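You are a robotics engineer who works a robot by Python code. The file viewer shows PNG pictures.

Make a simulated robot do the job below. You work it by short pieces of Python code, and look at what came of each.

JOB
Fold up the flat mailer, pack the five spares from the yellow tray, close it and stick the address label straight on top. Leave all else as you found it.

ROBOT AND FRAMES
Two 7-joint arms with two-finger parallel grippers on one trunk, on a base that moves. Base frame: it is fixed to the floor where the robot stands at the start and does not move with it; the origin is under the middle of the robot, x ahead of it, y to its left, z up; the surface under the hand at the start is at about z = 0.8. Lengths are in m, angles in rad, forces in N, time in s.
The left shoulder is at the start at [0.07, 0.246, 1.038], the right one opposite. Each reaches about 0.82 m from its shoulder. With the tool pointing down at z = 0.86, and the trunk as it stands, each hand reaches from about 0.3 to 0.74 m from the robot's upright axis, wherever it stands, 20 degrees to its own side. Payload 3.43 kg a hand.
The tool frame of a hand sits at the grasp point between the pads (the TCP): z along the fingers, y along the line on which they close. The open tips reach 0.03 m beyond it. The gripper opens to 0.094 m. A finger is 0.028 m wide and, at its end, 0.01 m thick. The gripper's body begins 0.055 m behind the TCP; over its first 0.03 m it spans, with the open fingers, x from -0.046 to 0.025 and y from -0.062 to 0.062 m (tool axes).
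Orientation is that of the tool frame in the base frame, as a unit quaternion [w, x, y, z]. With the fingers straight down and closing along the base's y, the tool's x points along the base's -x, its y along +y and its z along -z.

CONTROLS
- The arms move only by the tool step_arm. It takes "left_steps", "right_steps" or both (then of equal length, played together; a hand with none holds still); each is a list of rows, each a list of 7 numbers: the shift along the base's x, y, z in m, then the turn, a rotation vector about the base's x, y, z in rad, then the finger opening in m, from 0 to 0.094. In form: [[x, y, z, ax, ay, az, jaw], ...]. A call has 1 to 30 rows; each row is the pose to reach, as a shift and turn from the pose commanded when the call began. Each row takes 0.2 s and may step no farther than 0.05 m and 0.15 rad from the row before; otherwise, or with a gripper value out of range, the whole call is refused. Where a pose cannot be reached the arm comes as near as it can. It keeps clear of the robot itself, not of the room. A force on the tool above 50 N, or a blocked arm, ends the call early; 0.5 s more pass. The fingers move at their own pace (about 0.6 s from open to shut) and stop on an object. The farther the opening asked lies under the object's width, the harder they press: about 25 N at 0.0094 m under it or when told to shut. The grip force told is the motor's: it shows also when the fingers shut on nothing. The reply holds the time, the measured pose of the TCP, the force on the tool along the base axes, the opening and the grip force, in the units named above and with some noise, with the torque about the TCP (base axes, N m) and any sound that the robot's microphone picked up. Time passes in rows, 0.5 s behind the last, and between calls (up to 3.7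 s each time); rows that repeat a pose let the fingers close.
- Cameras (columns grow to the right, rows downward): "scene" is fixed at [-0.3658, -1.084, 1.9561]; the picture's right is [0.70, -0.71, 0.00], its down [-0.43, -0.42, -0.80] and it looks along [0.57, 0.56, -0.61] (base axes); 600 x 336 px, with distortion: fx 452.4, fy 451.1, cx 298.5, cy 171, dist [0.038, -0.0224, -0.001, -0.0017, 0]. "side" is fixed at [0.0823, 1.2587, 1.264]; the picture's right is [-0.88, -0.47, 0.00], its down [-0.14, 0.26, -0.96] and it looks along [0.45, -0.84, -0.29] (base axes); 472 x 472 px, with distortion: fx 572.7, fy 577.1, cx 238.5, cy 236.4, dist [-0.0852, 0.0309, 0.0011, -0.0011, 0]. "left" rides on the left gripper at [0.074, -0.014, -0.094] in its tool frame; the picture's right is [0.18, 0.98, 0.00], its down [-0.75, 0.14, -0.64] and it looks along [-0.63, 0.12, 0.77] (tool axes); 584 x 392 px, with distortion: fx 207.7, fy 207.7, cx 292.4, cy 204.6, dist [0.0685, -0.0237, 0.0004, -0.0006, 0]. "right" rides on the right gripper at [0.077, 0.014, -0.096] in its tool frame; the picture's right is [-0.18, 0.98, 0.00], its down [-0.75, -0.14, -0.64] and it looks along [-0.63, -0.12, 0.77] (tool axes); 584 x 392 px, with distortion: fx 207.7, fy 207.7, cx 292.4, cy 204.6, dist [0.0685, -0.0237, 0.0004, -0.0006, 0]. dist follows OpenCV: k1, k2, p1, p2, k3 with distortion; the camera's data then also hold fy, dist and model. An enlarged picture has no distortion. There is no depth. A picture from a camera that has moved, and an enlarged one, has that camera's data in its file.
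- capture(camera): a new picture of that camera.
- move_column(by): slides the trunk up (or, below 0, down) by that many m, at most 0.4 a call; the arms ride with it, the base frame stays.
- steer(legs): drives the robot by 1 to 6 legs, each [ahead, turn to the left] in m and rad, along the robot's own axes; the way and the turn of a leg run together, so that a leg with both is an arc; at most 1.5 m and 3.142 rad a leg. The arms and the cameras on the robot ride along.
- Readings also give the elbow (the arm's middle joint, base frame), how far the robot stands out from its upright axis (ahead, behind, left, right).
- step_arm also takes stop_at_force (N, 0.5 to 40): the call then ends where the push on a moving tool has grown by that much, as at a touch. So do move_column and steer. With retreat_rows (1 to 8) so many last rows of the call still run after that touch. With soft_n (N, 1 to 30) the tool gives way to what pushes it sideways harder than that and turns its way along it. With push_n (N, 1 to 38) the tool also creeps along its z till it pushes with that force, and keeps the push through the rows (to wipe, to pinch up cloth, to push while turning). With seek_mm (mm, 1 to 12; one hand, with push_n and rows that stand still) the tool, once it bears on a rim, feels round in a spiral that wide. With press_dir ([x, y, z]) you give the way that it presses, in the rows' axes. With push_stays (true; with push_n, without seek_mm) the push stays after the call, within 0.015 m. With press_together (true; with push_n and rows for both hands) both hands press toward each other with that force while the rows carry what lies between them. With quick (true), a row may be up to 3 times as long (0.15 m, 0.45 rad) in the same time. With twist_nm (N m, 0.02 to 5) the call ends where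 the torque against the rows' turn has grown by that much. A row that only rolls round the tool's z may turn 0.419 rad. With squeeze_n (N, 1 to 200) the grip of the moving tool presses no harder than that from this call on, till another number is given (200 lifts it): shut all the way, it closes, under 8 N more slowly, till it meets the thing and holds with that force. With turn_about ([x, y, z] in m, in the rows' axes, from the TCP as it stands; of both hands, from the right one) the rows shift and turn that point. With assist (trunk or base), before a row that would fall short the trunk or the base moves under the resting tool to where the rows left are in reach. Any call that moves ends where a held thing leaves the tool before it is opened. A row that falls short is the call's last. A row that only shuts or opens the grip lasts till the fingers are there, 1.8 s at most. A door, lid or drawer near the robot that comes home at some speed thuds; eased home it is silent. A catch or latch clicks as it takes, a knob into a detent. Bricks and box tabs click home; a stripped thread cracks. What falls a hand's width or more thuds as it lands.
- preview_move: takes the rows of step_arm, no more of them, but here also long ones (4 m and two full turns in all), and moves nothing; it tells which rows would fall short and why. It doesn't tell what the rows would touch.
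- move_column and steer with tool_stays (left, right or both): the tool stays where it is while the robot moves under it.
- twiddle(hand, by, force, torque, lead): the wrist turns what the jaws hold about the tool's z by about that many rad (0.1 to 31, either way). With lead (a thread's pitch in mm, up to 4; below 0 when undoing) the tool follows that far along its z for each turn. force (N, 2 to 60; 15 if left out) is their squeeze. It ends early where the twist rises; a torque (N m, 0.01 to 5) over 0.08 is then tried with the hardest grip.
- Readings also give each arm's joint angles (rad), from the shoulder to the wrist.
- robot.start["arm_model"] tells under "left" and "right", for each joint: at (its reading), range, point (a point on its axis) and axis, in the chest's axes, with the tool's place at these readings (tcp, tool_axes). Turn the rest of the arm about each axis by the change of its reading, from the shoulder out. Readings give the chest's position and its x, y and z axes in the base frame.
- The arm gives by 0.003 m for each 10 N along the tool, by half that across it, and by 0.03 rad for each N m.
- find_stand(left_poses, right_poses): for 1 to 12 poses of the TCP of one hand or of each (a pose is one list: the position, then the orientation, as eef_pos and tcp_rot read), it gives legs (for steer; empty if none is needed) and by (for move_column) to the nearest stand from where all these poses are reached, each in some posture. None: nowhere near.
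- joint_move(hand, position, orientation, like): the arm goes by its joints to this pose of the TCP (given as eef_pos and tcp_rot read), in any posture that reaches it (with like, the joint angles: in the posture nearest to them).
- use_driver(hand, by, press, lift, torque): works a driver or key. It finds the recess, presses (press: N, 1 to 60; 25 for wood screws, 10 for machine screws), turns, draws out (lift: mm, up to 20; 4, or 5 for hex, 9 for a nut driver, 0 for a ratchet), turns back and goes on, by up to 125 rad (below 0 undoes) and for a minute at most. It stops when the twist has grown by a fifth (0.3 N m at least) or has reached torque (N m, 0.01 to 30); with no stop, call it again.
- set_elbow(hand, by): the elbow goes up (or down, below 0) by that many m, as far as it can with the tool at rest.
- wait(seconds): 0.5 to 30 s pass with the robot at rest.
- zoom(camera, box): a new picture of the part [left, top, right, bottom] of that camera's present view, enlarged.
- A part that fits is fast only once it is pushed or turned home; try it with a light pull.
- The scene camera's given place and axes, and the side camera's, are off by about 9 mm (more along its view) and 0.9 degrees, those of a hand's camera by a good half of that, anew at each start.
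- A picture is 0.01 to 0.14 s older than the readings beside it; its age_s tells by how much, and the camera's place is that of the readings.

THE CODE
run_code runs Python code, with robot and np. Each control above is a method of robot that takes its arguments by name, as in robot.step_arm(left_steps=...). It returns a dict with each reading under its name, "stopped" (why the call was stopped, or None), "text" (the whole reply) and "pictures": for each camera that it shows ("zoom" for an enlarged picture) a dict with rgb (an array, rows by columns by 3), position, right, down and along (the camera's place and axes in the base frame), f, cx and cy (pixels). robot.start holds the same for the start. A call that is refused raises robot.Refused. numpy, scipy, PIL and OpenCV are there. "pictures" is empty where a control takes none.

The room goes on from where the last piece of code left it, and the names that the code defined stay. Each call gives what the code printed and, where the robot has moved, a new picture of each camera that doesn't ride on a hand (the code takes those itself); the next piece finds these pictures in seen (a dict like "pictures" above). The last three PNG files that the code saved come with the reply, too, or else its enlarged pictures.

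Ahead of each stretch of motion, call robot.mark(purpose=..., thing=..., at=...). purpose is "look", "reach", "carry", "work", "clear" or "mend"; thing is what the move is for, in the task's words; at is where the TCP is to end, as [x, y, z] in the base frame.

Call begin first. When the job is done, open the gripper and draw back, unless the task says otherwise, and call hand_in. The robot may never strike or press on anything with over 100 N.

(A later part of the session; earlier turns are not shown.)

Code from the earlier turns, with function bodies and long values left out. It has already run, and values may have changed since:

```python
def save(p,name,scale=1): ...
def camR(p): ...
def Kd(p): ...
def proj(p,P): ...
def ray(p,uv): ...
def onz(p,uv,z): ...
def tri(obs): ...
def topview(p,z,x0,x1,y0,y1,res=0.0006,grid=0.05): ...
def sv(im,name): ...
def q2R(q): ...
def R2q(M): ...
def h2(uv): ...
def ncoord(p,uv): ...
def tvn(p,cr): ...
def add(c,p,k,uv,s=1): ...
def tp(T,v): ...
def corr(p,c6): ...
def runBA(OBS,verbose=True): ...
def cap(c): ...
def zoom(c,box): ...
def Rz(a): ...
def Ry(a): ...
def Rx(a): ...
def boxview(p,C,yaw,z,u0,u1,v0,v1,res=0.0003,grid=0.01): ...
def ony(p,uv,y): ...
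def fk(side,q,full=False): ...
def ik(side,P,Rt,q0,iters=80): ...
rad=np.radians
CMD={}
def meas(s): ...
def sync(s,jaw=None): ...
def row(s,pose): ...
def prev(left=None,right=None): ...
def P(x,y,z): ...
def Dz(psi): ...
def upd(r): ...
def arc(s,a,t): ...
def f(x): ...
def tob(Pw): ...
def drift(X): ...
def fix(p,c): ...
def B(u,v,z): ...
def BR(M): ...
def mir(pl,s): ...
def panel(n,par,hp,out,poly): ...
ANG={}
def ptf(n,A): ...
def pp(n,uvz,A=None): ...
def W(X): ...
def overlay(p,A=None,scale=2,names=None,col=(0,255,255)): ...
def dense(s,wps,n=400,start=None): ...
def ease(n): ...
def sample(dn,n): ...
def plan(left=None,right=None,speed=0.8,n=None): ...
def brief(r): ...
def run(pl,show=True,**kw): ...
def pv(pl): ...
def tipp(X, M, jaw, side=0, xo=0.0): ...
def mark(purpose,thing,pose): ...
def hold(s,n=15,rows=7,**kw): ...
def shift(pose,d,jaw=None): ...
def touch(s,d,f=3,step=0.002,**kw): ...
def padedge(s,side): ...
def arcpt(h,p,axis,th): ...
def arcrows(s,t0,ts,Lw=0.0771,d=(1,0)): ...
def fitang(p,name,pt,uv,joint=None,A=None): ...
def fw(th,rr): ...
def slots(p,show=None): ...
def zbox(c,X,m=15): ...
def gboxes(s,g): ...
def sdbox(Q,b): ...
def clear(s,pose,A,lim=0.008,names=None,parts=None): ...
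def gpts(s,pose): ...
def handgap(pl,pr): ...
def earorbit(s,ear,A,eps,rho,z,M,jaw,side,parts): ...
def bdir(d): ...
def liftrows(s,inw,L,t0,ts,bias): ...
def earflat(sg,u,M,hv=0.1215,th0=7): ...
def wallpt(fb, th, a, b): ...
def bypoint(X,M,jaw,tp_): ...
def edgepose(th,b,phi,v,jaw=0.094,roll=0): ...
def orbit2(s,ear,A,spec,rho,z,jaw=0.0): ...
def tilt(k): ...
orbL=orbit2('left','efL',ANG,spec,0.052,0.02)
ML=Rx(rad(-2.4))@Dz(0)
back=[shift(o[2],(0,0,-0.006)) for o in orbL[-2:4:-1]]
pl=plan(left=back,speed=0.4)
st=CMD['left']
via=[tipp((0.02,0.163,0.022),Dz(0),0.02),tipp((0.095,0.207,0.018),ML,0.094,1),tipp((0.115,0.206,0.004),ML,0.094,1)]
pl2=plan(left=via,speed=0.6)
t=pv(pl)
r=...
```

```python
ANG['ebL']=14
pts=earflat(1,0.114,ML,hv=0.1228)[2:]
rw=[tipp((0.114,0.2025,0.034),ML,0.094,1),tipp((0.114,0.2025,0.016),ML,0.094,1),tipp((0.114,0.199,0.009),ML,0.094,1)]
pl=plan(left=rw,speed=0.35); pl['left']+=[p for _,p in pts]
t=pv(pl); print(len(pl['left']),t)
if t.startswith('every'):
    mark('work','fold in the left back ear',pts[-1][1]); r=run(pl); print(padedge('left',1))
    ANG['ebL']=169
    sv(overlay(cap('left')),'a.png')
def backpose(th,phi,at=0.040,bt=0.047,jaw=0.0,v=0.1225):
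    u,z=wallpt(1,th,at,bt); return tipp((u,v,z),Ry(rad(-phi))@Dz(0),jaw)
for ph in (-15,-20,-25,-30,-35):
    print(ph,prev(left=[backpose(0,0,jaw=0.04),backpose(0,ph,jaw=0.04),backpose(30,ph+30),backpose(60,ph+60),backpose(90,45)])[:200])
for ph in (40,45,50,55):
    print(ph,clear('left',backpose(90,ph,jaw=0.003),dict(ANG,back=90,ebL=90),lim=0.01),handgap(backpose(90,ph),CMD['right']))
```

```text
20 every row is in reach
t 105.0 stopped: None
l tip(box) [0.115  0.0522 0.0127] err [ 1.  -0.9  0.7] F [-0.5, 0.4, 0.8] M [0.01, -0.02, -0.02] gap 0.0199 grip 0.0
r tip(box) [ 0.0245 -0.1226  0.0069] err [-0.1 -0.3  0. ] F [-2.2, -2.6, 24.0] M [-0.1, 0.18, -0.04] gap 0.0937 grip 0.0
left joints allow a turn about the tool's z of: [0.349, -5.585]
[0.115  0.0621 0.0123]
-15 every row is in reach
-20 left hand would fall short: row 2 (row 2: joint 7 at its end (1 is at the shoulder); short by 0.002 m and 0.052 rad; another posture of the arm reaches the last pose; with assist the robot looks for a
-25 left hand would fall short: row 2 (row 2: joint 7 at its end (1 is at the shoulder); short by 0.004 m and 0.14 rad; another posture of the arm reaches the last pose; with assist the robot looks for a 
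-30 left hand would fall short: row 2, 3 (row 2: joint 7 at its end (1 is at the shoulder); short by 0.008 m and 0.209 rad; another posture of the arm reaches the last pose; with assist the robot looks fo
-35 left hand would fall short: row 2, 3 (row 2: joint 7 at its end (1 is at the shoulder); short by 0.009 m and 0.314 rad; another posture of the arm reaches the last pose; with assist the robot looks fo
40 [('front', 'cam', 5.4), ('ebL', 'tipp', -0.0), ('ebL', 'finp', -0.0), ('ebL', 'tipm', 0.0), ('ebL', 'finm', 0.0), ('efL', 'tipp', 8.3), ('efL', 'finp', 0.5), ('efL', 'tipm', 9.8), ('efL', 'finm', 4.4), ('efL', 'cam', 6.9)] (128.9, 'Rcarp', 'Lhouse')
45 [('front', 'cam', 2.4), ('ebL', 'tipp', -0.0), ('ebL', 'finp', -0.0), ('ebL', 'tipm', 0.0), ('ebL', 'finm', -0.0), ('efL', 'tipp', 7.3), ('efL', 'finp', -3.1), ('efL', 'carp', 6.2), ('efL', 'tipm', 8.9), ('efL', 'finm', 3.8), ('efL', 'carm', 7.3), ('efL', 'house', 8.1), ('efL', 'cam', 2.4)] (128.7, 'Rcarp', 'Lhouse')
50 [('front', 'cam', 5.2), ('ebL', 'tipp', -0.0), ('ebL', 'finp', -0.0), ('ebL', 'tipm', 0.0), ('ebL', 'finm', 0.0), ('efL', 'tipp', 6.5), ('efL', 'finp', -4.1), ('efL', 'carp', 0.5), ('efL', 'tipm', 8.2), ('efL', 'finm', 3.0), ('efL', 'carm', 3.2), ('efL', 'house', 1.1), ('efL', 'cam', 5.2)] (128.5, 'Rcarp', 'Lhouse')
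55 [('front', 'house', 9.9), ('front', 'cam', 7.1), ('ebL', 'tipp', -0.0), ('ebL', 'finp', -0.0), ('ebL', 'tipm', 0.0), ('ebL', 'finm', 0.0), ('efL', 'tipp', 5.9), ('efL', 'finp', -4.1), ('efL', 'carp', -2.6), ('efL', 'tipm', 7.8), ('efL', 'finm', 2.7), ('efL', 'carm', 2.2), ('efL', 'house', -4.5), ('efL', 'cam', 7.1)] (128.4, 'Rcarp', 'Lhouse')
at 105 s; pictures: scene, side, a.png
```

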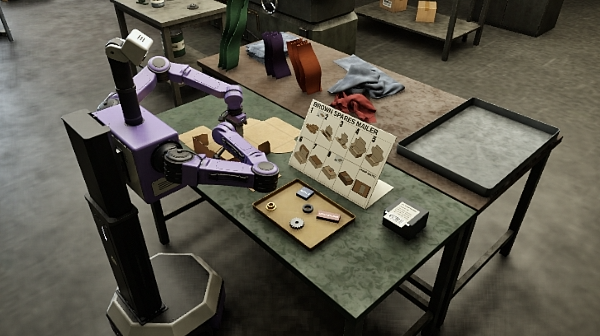

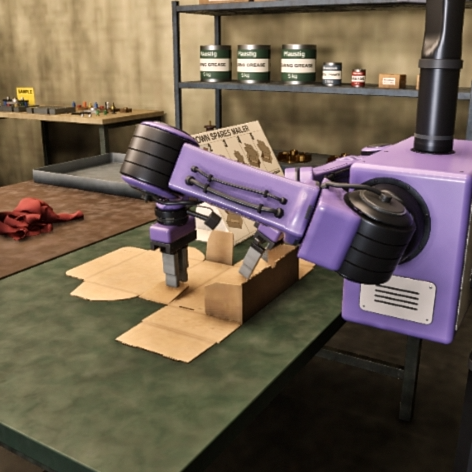

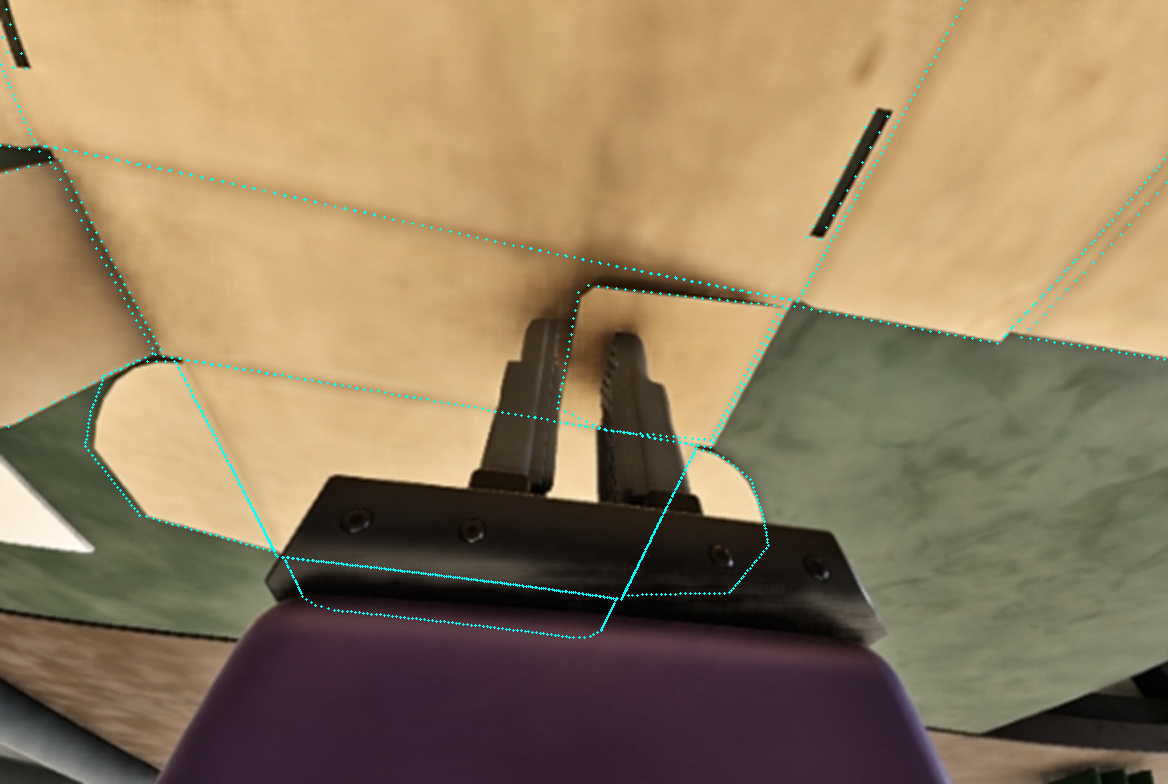

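```python
def backpose(th,phi,jaw=0.0,v=0.1225,a=0.054,b=0.050):
    u,z=wallpt(1,th,a,b); return bypoint((u,v,z),Ry(rad(-phi))@Dz(0),jaw,(0,0,0.012))
for th,ph in ((0,-15),(25,10),(55,40),(70,40),(80,40),(90,40)):
    print(th,[c for c in clear('left',backpose(th,ph,jaw=0.003),dict(ANG,back=th,ebL=90),lim=0.008) if c[0]!='ebL'],[c for c in clear('right',CMD['right'],dict(ANG,back=th,ebL=90),lim=0.008) if c[0] in('ebR','back','lid','dfR','tuck')])
def padarc(th,j,phi,u): return tipp((u,0.1228+0.061*np.cos(rad(th))+0.0015*np.sin(rad(th)),-0.0015+0.061*np.sin(rad(th))-0.0015*np.cos(rad(th))),Ry(rad(-phi))@Rx(rad(-1))@Dz(0),j,1)
wp=[padarc(158,0.02,0,0.114),padarc(142,0.022,-2,0.116),padarc(125,0.026,-5,0.119),padarc(108,0.028,-9,0.123),padarc(94,0.028,-12,0.127),backpose(0,-15,jaw=0.022)]
pl=plan(left=wp,speed=0.36); pl['left']+=[backpose(0,-15)]*2
t=pv({'left':pl['left']+[backpose(th,min(40,th-15)) for th in (15,30,45,60,75,90)]}); print(len(pl['left']),t)
if t.startswith('every'):
    mark('reach','left back ear',pl['left'][-1]); r=run(pl)
    ANG['ebL']=90
    sv(overlay(cap('left')),'a.png'); sv(overlay(zoom('side',[110,200,300,370])),'b.png')
```

```text
0 [] []
25 [] []
55 [('efL', 'cam', 2.3)] []
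70 [('front', 'cam', -3.2), ('efL', 'cam', -1.6)] []
80 [('front', 'cam', -0.5), ('efL', 'cam', 1.1)] []
90 [('front', 'cam', 0.0), ('efL', 'finp', 7.2), ('efL', 'cam', 1.6)] []
11 every row is in reach
t 107.9 stopped: None
l tip(box) [0.1322 0.1206 0.0304] err [ 1.9 -1.9 -0.7] F [-0.4, 2.6, -0.4] M [0.17, 0.06, 0.08] gap 0.0069 grip 24.6
r tip(box) [ 0.0245 -0.1226  0.0069] err [-0.1 -0.3  0. ] F [-2.5, -4.4, 24.2] M [-0.08, 0.19, -0.07] gap 0.0937 grip 0.0
left_mean force: [-1.07, 2.2, 0.09]
right_mean force: [-2.65, -3.57, 23.25]
left joints allow a turn about the tool's z of: [0.0, -6.109]
at 108 s; pictures: scene, side, a.png, b.png
```

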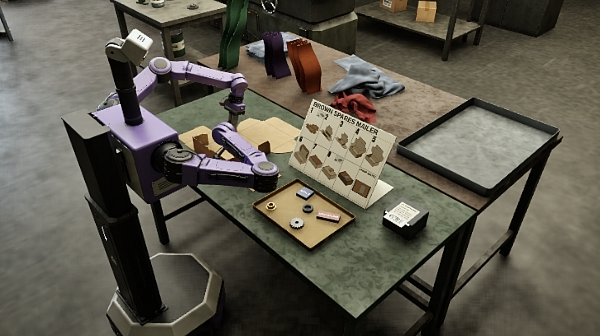

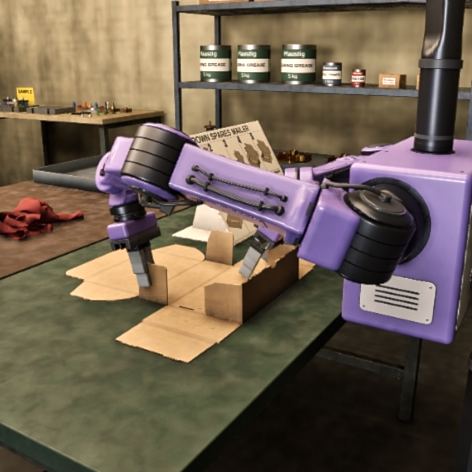

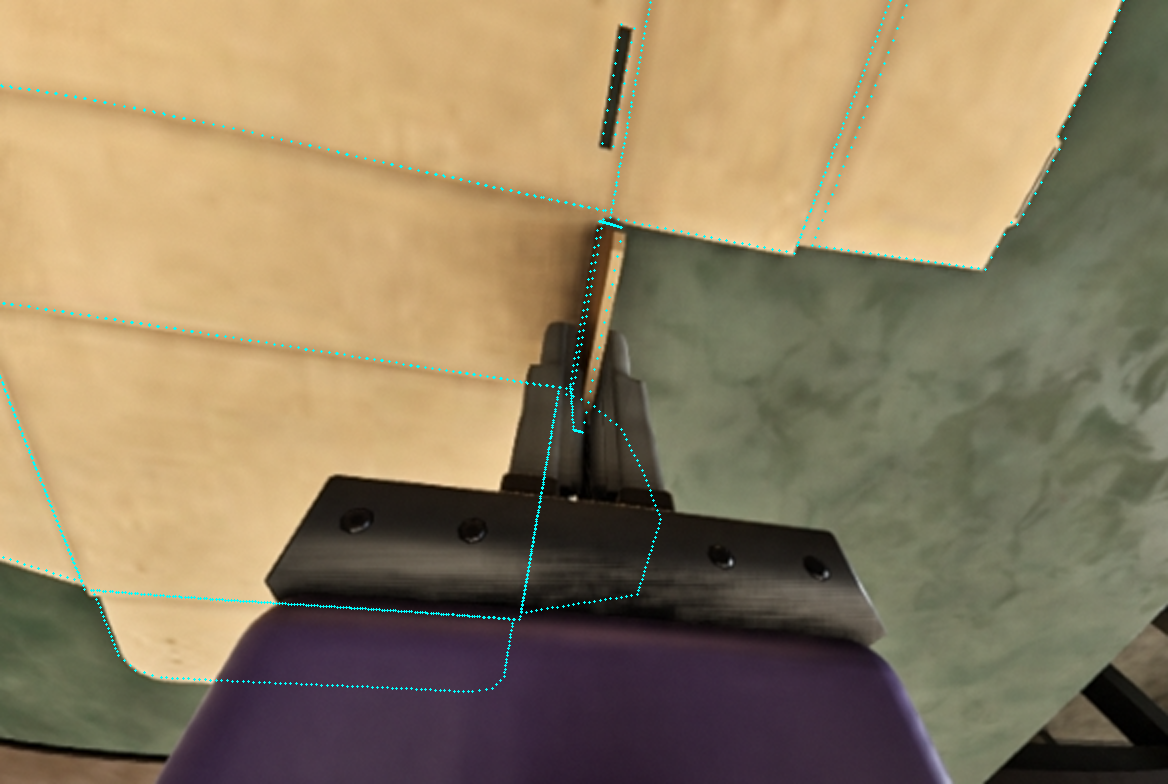

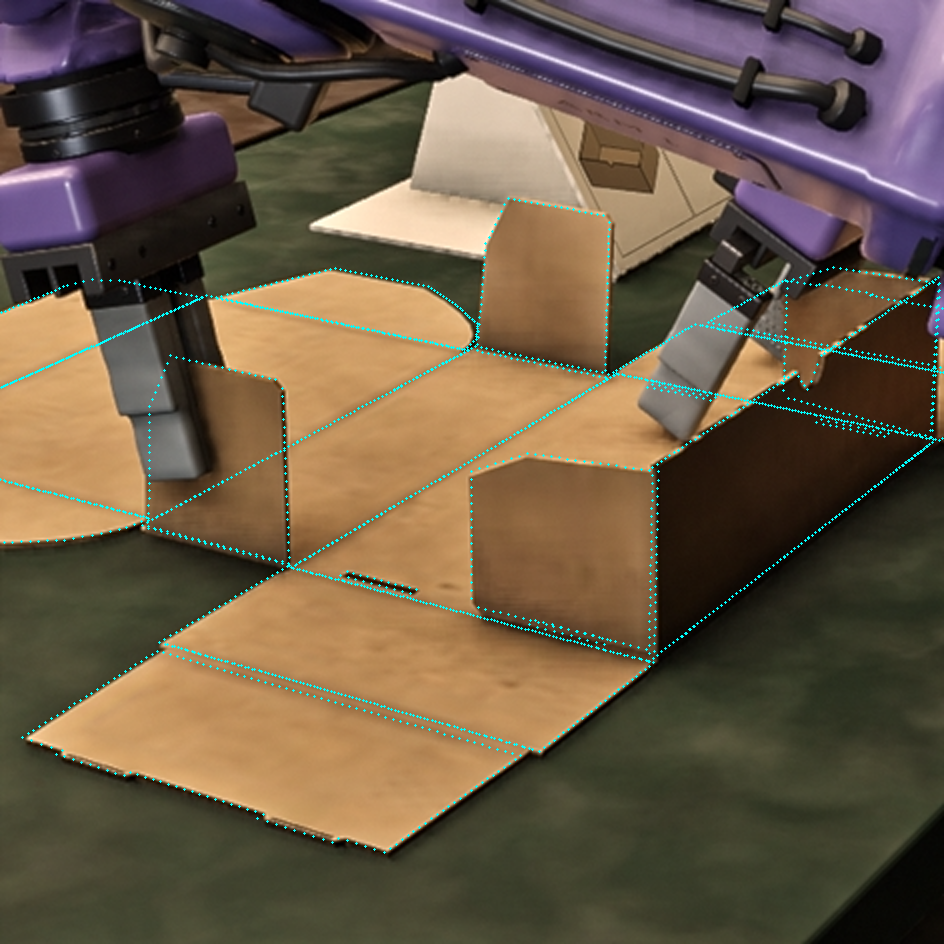

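```python
pm,Rm=meas('left'); OFFL=pm-CMD['left'][0]
PV=np.array([0.005,0,-0.002]); X=tob(pm+Rm@PV)[0]; aP,bP=X[0]-0.081,X[2]+0.0015; print(X,aP,bP)
def backpose(th,phi,jaw=0.0,dv=0):
    u,z=wallpt(1,th,aP,bP); return bypoint((u,0.1215+dv,z),Ry(rad(-phi))@Dz(0),jaw,PV)
for pe in (32,35,38):
  for th in (55,65,75,83,91):
    print(pe,th,[c for c in clear('left',backpose(th,pe,jaw=0.007),dict(ANG,back=th,ebL=90),lim=0.008) if c[0]!='ebL'])
```

```text
[0.1357 0.1206 0.0626] 0.05471220022948904 0.06413039225005229
32 55 []
32 65 []
32 75 []
32 83 [('front', 'cam', 7.5)]
32 91 [('front', 'cam', 4.6), ('efL', 'finp', 2.9), ('efL', 'cam', 6.3)]
35 55 []
35 65 [('front', 'cam', 7.5)]
35 75 [('front', 'cam', 4.0), ('efL', 'cam', 5.7)]
35 83 [('front', 'cam', 3.3), ('efL', 'cam', 5.0)]
35 91 [('front', 'cam', 1.0), ('efL', 'finp', 2.0), ('efL', 'finm', 7.7), ('efL', 'cam', 2.6)]
38 55 [('efL', 'cam', 7.9)]
38 65 [('front', 'cam', 2.5), ('efL', 'cam', 2.2)]
38 75 [('front', 'cam', -0.6), ('efL', 'cam', 1.0)]
38 83 [('front', 'cam', -0.7), ('efL', 'cam', 0.9)]
38 91 [('front', 'cam', -2.4), ('efL', 'finp', 1.1), ('efL', 'finm', 7.4), ('efL', 'cam', -0.8)]
at 108 s; pictures: none, as the robot has not moved
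```

```python
CMD['left']=(CMD['left'][0]+0.5*OFFL,CMD['left'][1],0.0)
rows=[backpose(th,th-15) for th in (2,6,11,17,23,29,35,41,46,50)]
t=pv({'left':rows}); print(t)
mark('work','fold up the back wall',backpose(91,32))
r=run({'left':rows})
ANG['back']=50
sv(overlay(zoom('side',[80,150,330,370])),'b.png'); sv(overlay(cap('left')),'a.png')
```

```text
every row is in reach
t 110.4 stopped: None
l tip(box) [0.0914 0.1219 0.058 ] err [ 1.7  0.3 -0.5] F [5.6, 6.1, 1.8] M [0.08, -0.17, 0.37] gap 0.0066 grip 24.7
r tip(box) [ 0.0244 -0.1223  0.0067] err [-0.2 -0.1 -0.1] F [-4.0, -3.3, 24.3] M [-0.02, 0.14, 0.19] gap 0.0937 grip 0.0
left joints allow a turn about the tool's z of: [1.745, -6.283]
at 110 s; pictures: scene, side, b.png, a.png
```

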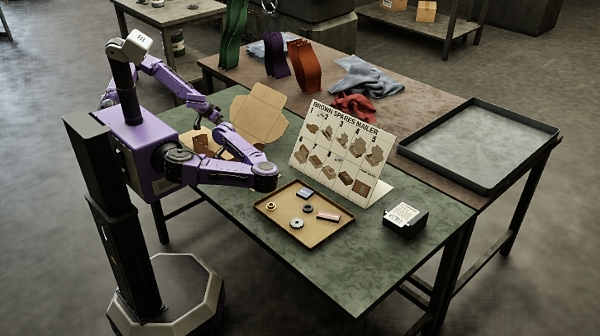

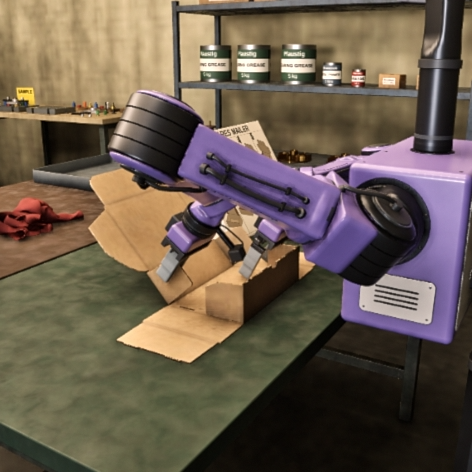

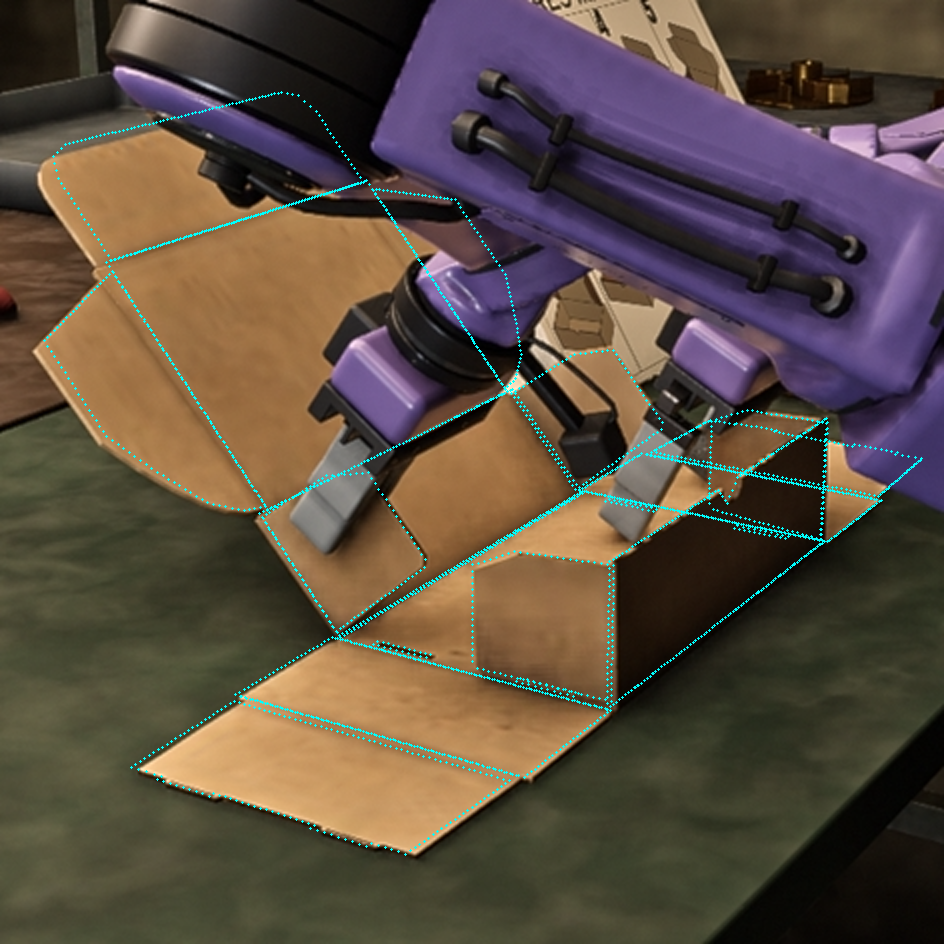

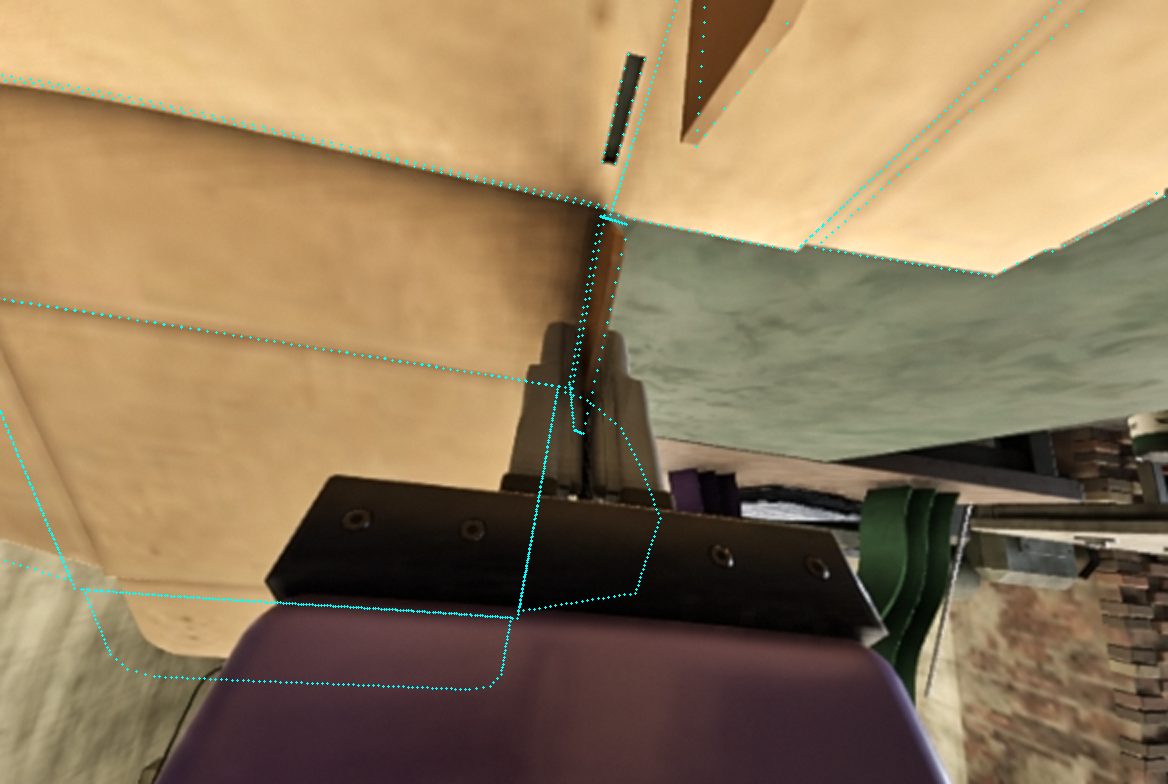

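```python
rows=[backpose(th,ph,dv=0.001) for th,ph in ((51,35.5),(55,36),(61,35.5),(67,35),(73,34),(79,33.3),(84,32.6),(88,32.2),(90,32),(90,32),(90,32))]
r=run({'left':rows},squeeze_n=13)
ANG['back']=90
sv(overlay(zoom('side',[80,120,330,370])),'b.png'); sv(overlay(cap('left')),'a.png'); sv(overlay(cap('right')),'c.png')
```

```text
t 112.6 stopped: None
l tip(box) [0.0396 0.1222 0.0322] err [ 1.2 -0.3  3.3] F [2.3, 2.6, 6.0] M [0.03, -0.21, 0.15] gap 0.0071 grip 13.8
r tip(box) [ 0.0243 -0.1223  0.0069] err [-0.3 -0.1  0. ] F [-3.0, -4.2, 23.0] M [-0.05, 0.19, 0.18] gap 0.0937 grip 0.0
left_mean force: [3.0, 2.58, 5.17]
right_mean force: [-2.23, -3.4, 22.96]
left joints allow a turn about the tool's z of: [2.618, -6.283]
at 113 s; pictures: scene, side, b.png, a.png, c.png
```

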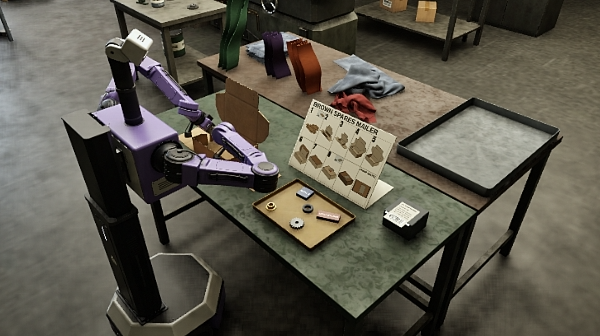

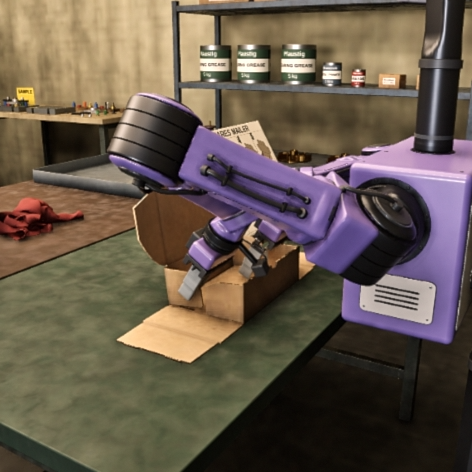

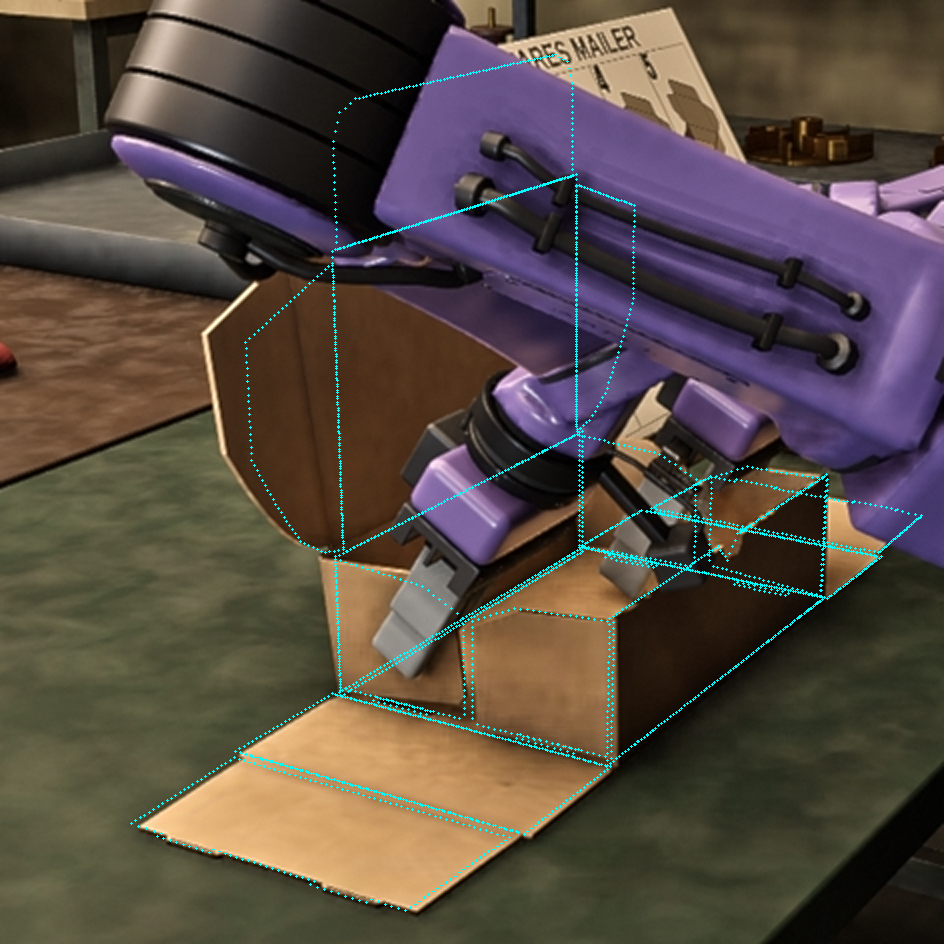

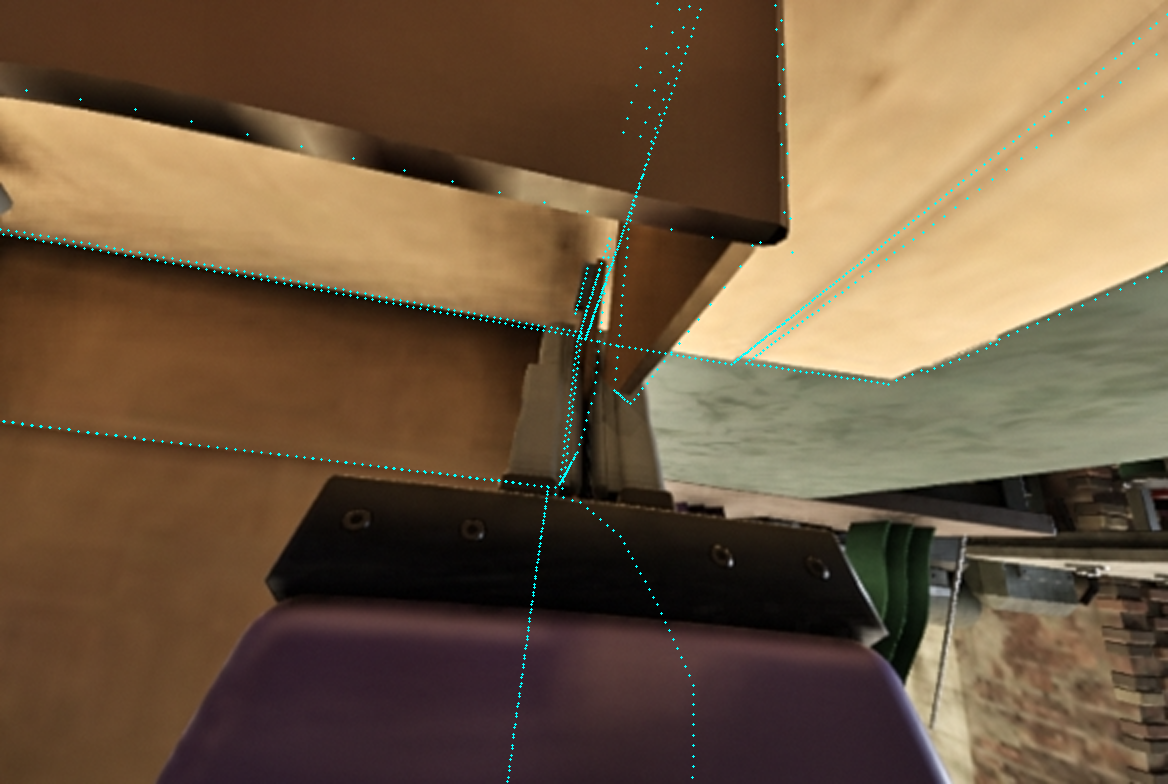

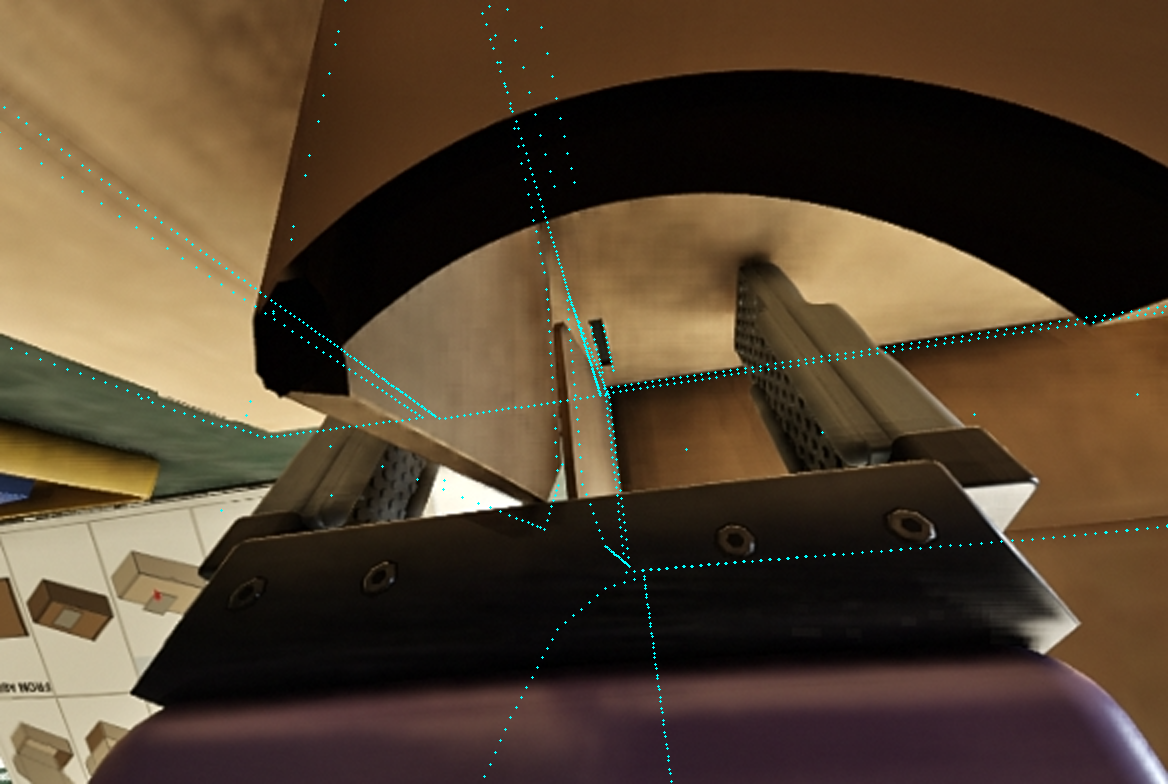

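```python
p=backpose(90,30,dv=0.001)
rows=[shift(backpose(90,31.3,dv=0.001),(-0.002,0,-0.003)),shift(backpose(90,30.5,dv=0.001),(-0.004,0,-0.006)),shift(p,(-0.005,0,-0.0085)),shift(p,(-0.005,0,-0.0085)),shift(p,(-0.005,0,-0.0085))]
r=run({'left':rows})
sv(overlay(zoom('side',[80,120,330,370])),'b.png'); sv(overlay(cap('right')),'c.png'); sv(overlay(zbox('scene',[[-.09,-.2,0],[.09,-.2,0],[.09,0.19,0.3],[-.09,0.2,0.1]])),'a.png')
```

```text
t 114.0 stopped: None
l tip(box) [0.0306 0.1221 0.0215] err [-1.9 -0.1  1.8] F [0.7, 2.3, 7.9] M [0.01, -0.18, 0.19] gap 0.0071 grip 13.9
r tip(box) [ 0.0243 -0.1223  0.0069] err [-0.3 -0.1  0. ] F [-2.0, -3.4, 22.9] M [-0.09, 0.21, 0.22] gap 0.0937 grip 0.0
left_mean force: [0.39, 3.24, 7.42]
right_mean force: [-1.87, -3.18, 22.95]
left joints allow a turn about the tool's z of: [2.443, -6.283]
at 114 s; pictures: scene, side, b.png, c.png, a.png
```

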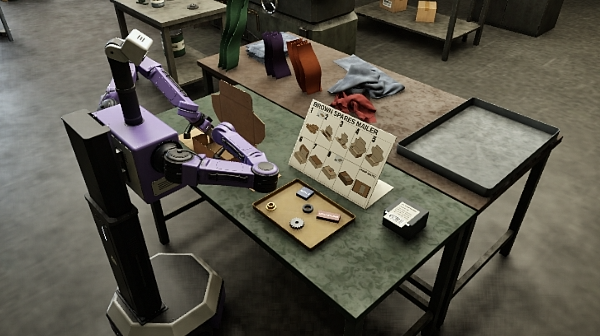

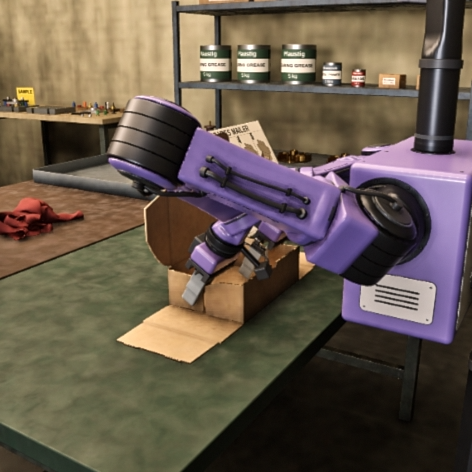

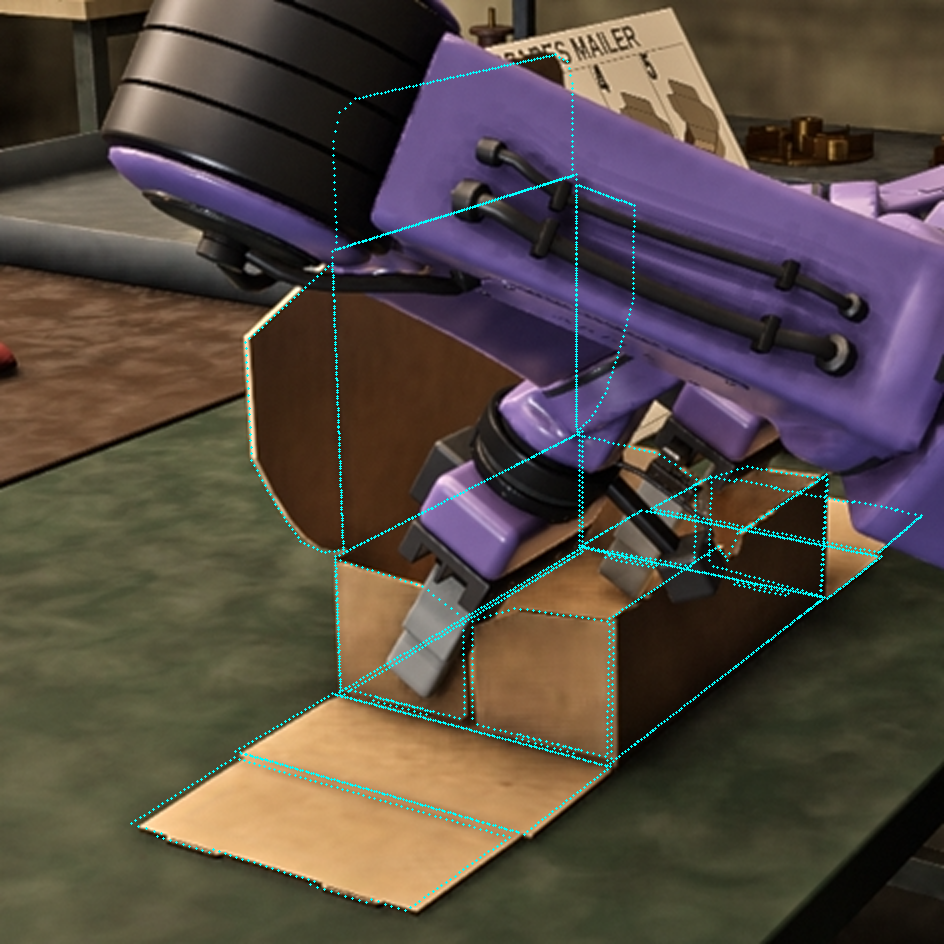

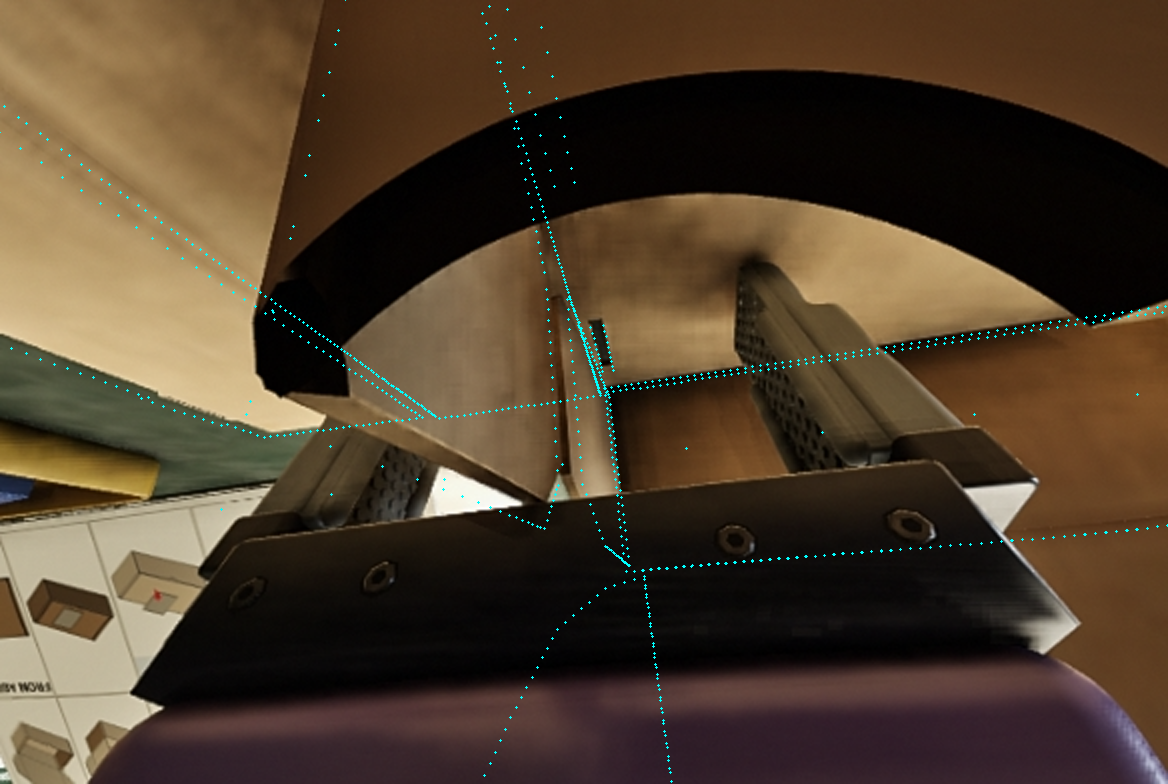

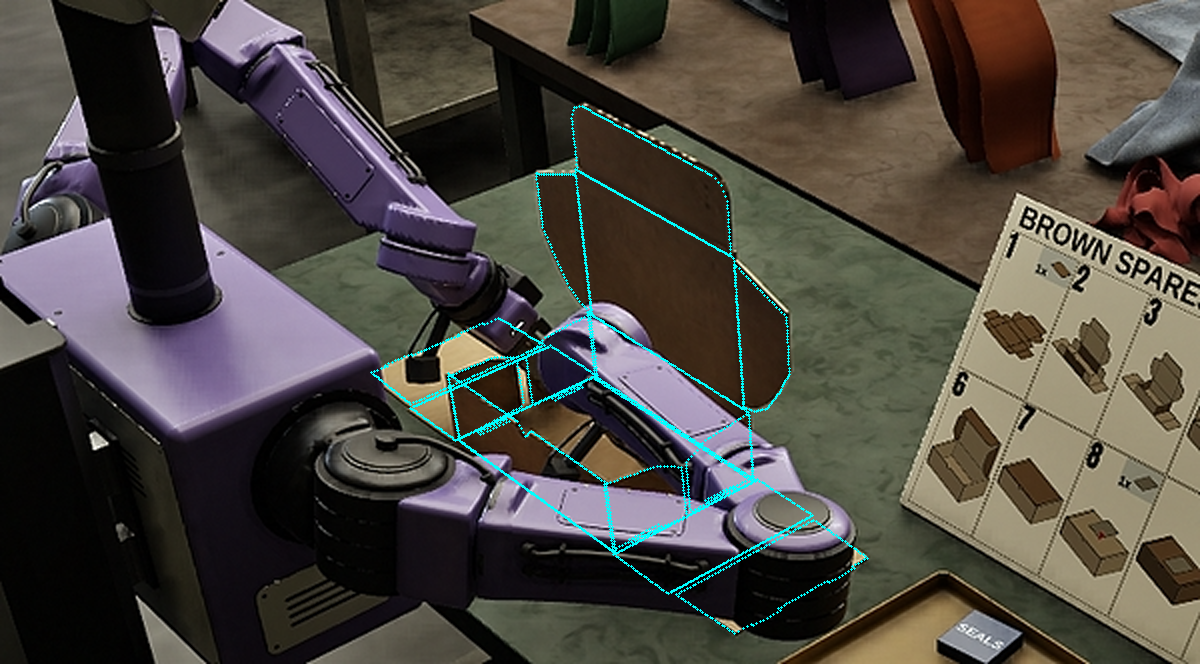

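```python
p=CMD['right']
mark('work','hold both right ears',p)
r=run({'right':[shift(p,(0,0,0.005)),shift(p,(0,0,0.0088)),shift(p,(0,0,0.0088),jaw=0.0),shift(p,(0,0,0.0088),jaw=0.0)]},squeeze_n=200)
sync('right',0.0)
r=hold('right',16,rows=5,press_dir=[0,0,-1])
sv(overlay(cap('right')),'c.png')
```

```text
t 115.5 stopped: None
l tip(box) [0.0304 0.1217 0.021 ] err [-1.9 -0.5  1.4] F [-1.6, 2.7, 7.4] M [-0.02, -0.02, 0.17] gap 0.0068 grip 12.6
r tip(box) [ 0.0244 -0.1224  0.0071] err [ 0.  -0.1 -8.4] F [-0.4, -1.4, 6.7] M [0.02, 0.11, -0.01] gap 0.0065 grip 25.0
left_mean force: [-1.26, 2.68, 7.86]
right_mean force: [-0.74, -1.99, 6.08]
right joints allow a turn about the tool's z of: [0.873, -5.061]
t 116.8 stopped: None
l tip(box) [0.0304 0.1217 0.021 ] err [-1.9 -0.5  1.4] F [0.6, 2.7, 8.5] M [0.01, -0.08, 0.15] gap 0.0068 grip 13.0
r tip(box) [ 0.0244 -0.1223  0.0071] err [0. 0. 0.] F [-0.3, -1.5, 15.3] M [0.01, 0.35, 0.01] gap 0.0065 grip 25.5
left_mean force: [-0.38, 2.48, 8.17]
right_mean force: [-0.45, -1.73, 14.53]
right joints allow a turn about the tool's z of: [0.873, -5.061]
at 117 s; pictures: scene, side, c.png
```

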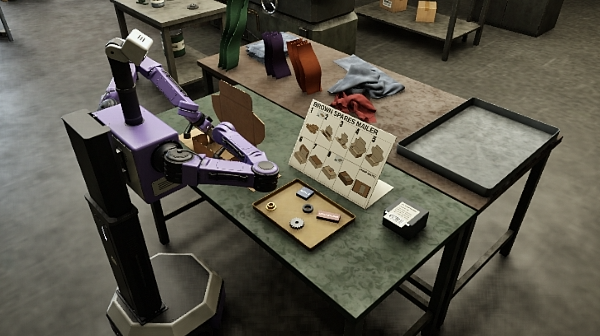

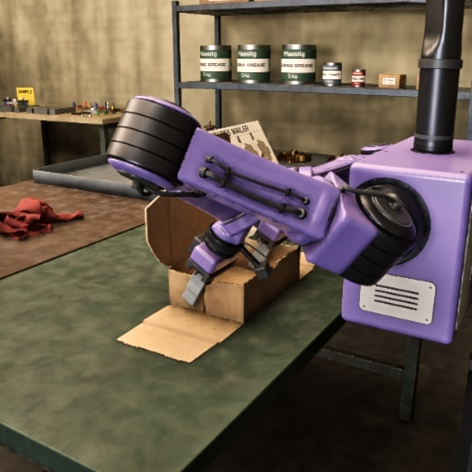

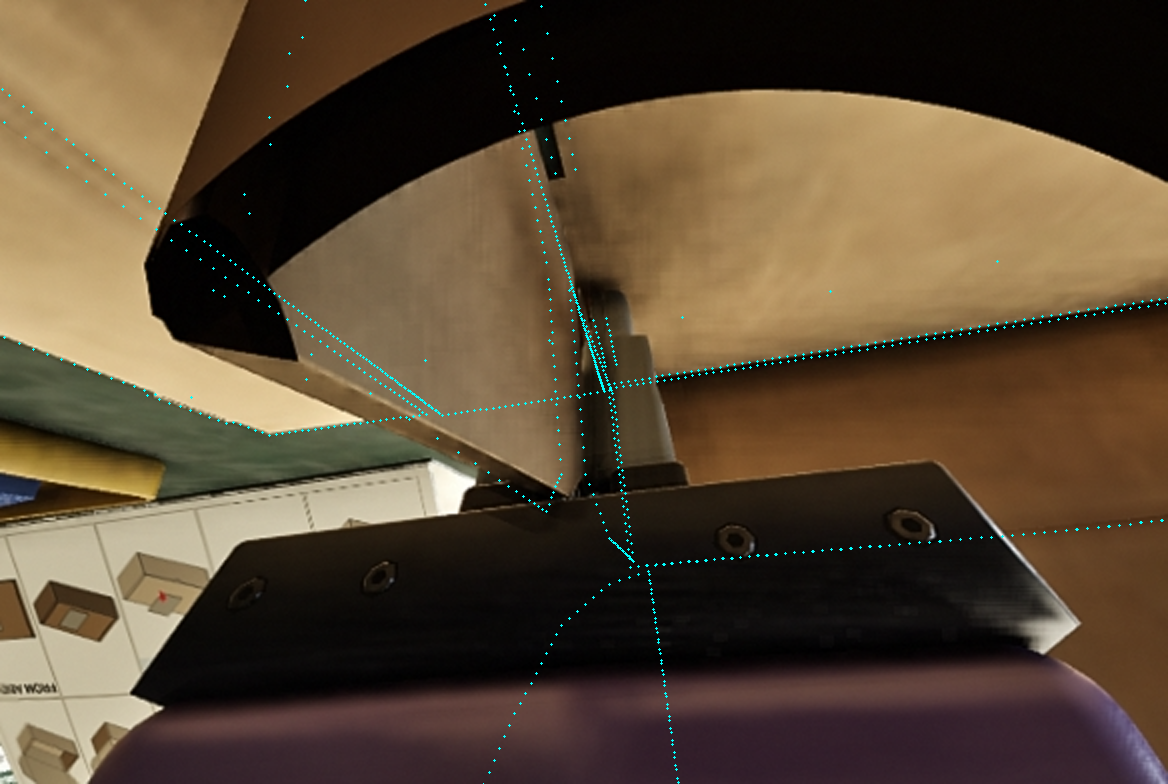

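```python
p=CMD['left']; zt_=p[1][:,2]
mark('clear','left back ear',p[0]-0.06*zt_)
r=run({'left':[(p[0]+np.array([0,0,0.002]),p[1],0.02)]*2},squeeze_n=200)
sv(overlay(zoom('side',[80,120,330,370])),'a.png')
p=CMD['left']
via=[(p[0]-0.04*zt_+np.array([0,0,0.012]),p[1],0.026),tipp((0.0,0.15,0.095),Ry(rad(-22))@Dz(0),0.04),tipp((0,0.283,0.05),Ry(rad(-3))@ML,0.094,1),tipp((0,0.291,0.004),ML,0.094,1)]
pl=plan(left=via,speed=0.6)
for q in pl['left']: print(clear('left',q,dict(ANG,ebL=89),lim=0.002),end=' ')
t=pv(pl); print(len(pl['left']),t)
```

```text
t 118.1 stopped: None
l tip(box) [0.0327 0.1222 0.0223] err [ 0.5 -0.2  0.8] F [-0.1, 1.0, -0.1] M [-0.01, -0.03, -0.01] gap 0.0200 grip 0.0
r tip(box) [ 0.0244 -0.1223  0.0071] err [0. 0. 0.] F [-2.2, -1.3, 15.1] M [0.01, 0.2, -0.02] gap 0.0065 grip 24.6
left joints allow a turn about the tool's z of: [2.443, -6.283]
[] [] [] [] [] [] [] [] [] [] [] 11 every row is in reach
at 118 s; pictures: scene, side, a.png
```

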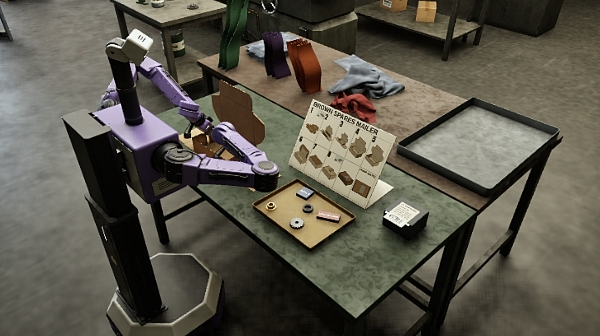

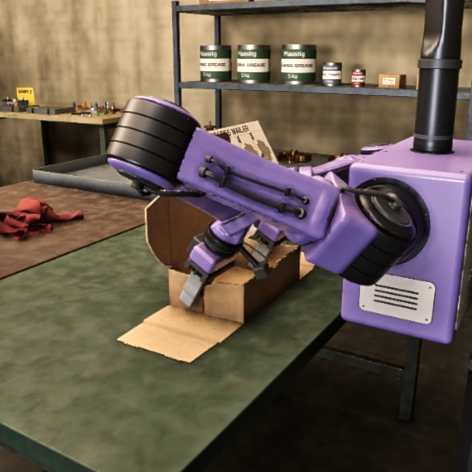

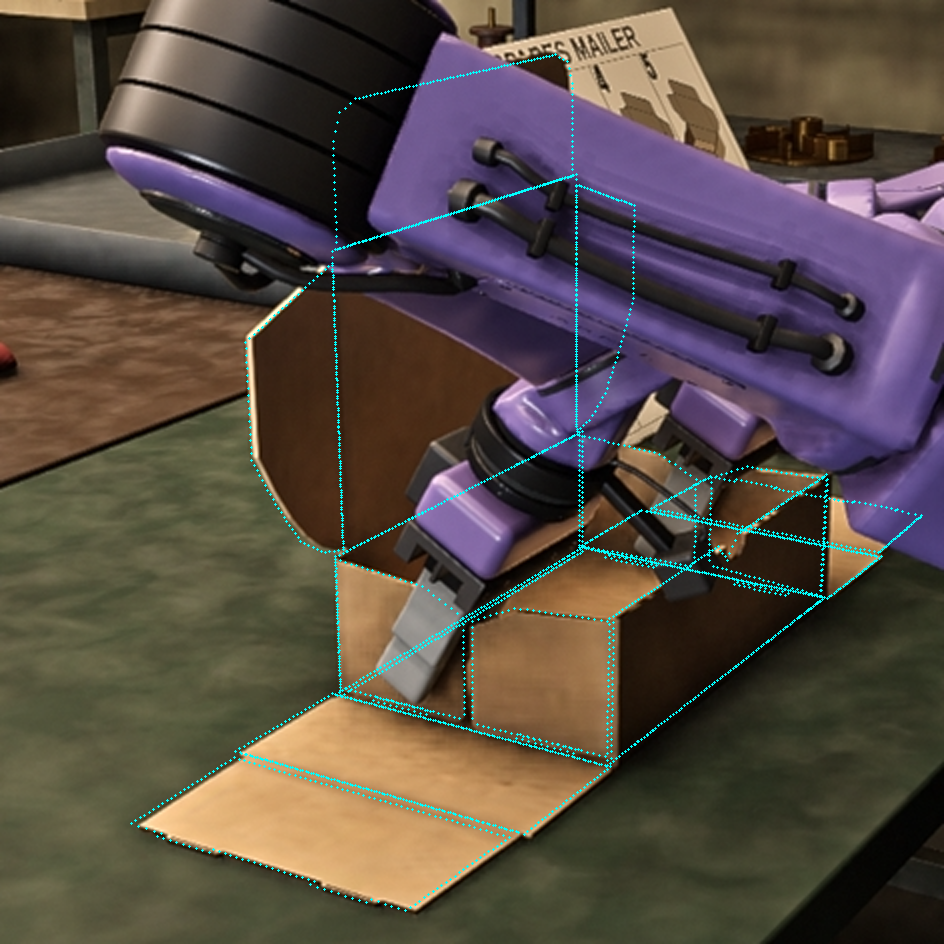

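```python
mark('reach','left side wall',via[-1]); r=run(pl); print(padedge('left',1))
ANG['ebL']=89
sv(overlay(cap('left')),'a.png'); sv(overlay(zoom('side',[100,150,320,370])),'b.png')
sv(overlay(zbox('scene',[[.08,-.19,0],[.08,-.19,0.3],[.08,0.19,0.3],[.08,0.2,0.0]],3)),'c.png')
```

```text
t 120.8 stopped: None
l tip(box) [-0.0016  0.244   0.0053] err [-1.5  0.3 -0.6] F [0.5, 1.0, 0.8] M [0.01, 0.0, 0.02] gap 0.0939 grip 0.1
r tip(box) [ 0.0244 -0.1223  0.007 ] err [ 0.   0.  -0.1] F [-1.8, -0.8, 15.0] M [0.03, 0.27, -0.02] gap 0.0065 grip 25.3
left joints allow a turn about the tool's z of: [0.349, -5.585]
[-0.0016  0.2909  0.0029]
at 121 s; pictures: scene, side, a.png, b.png, c.png
```

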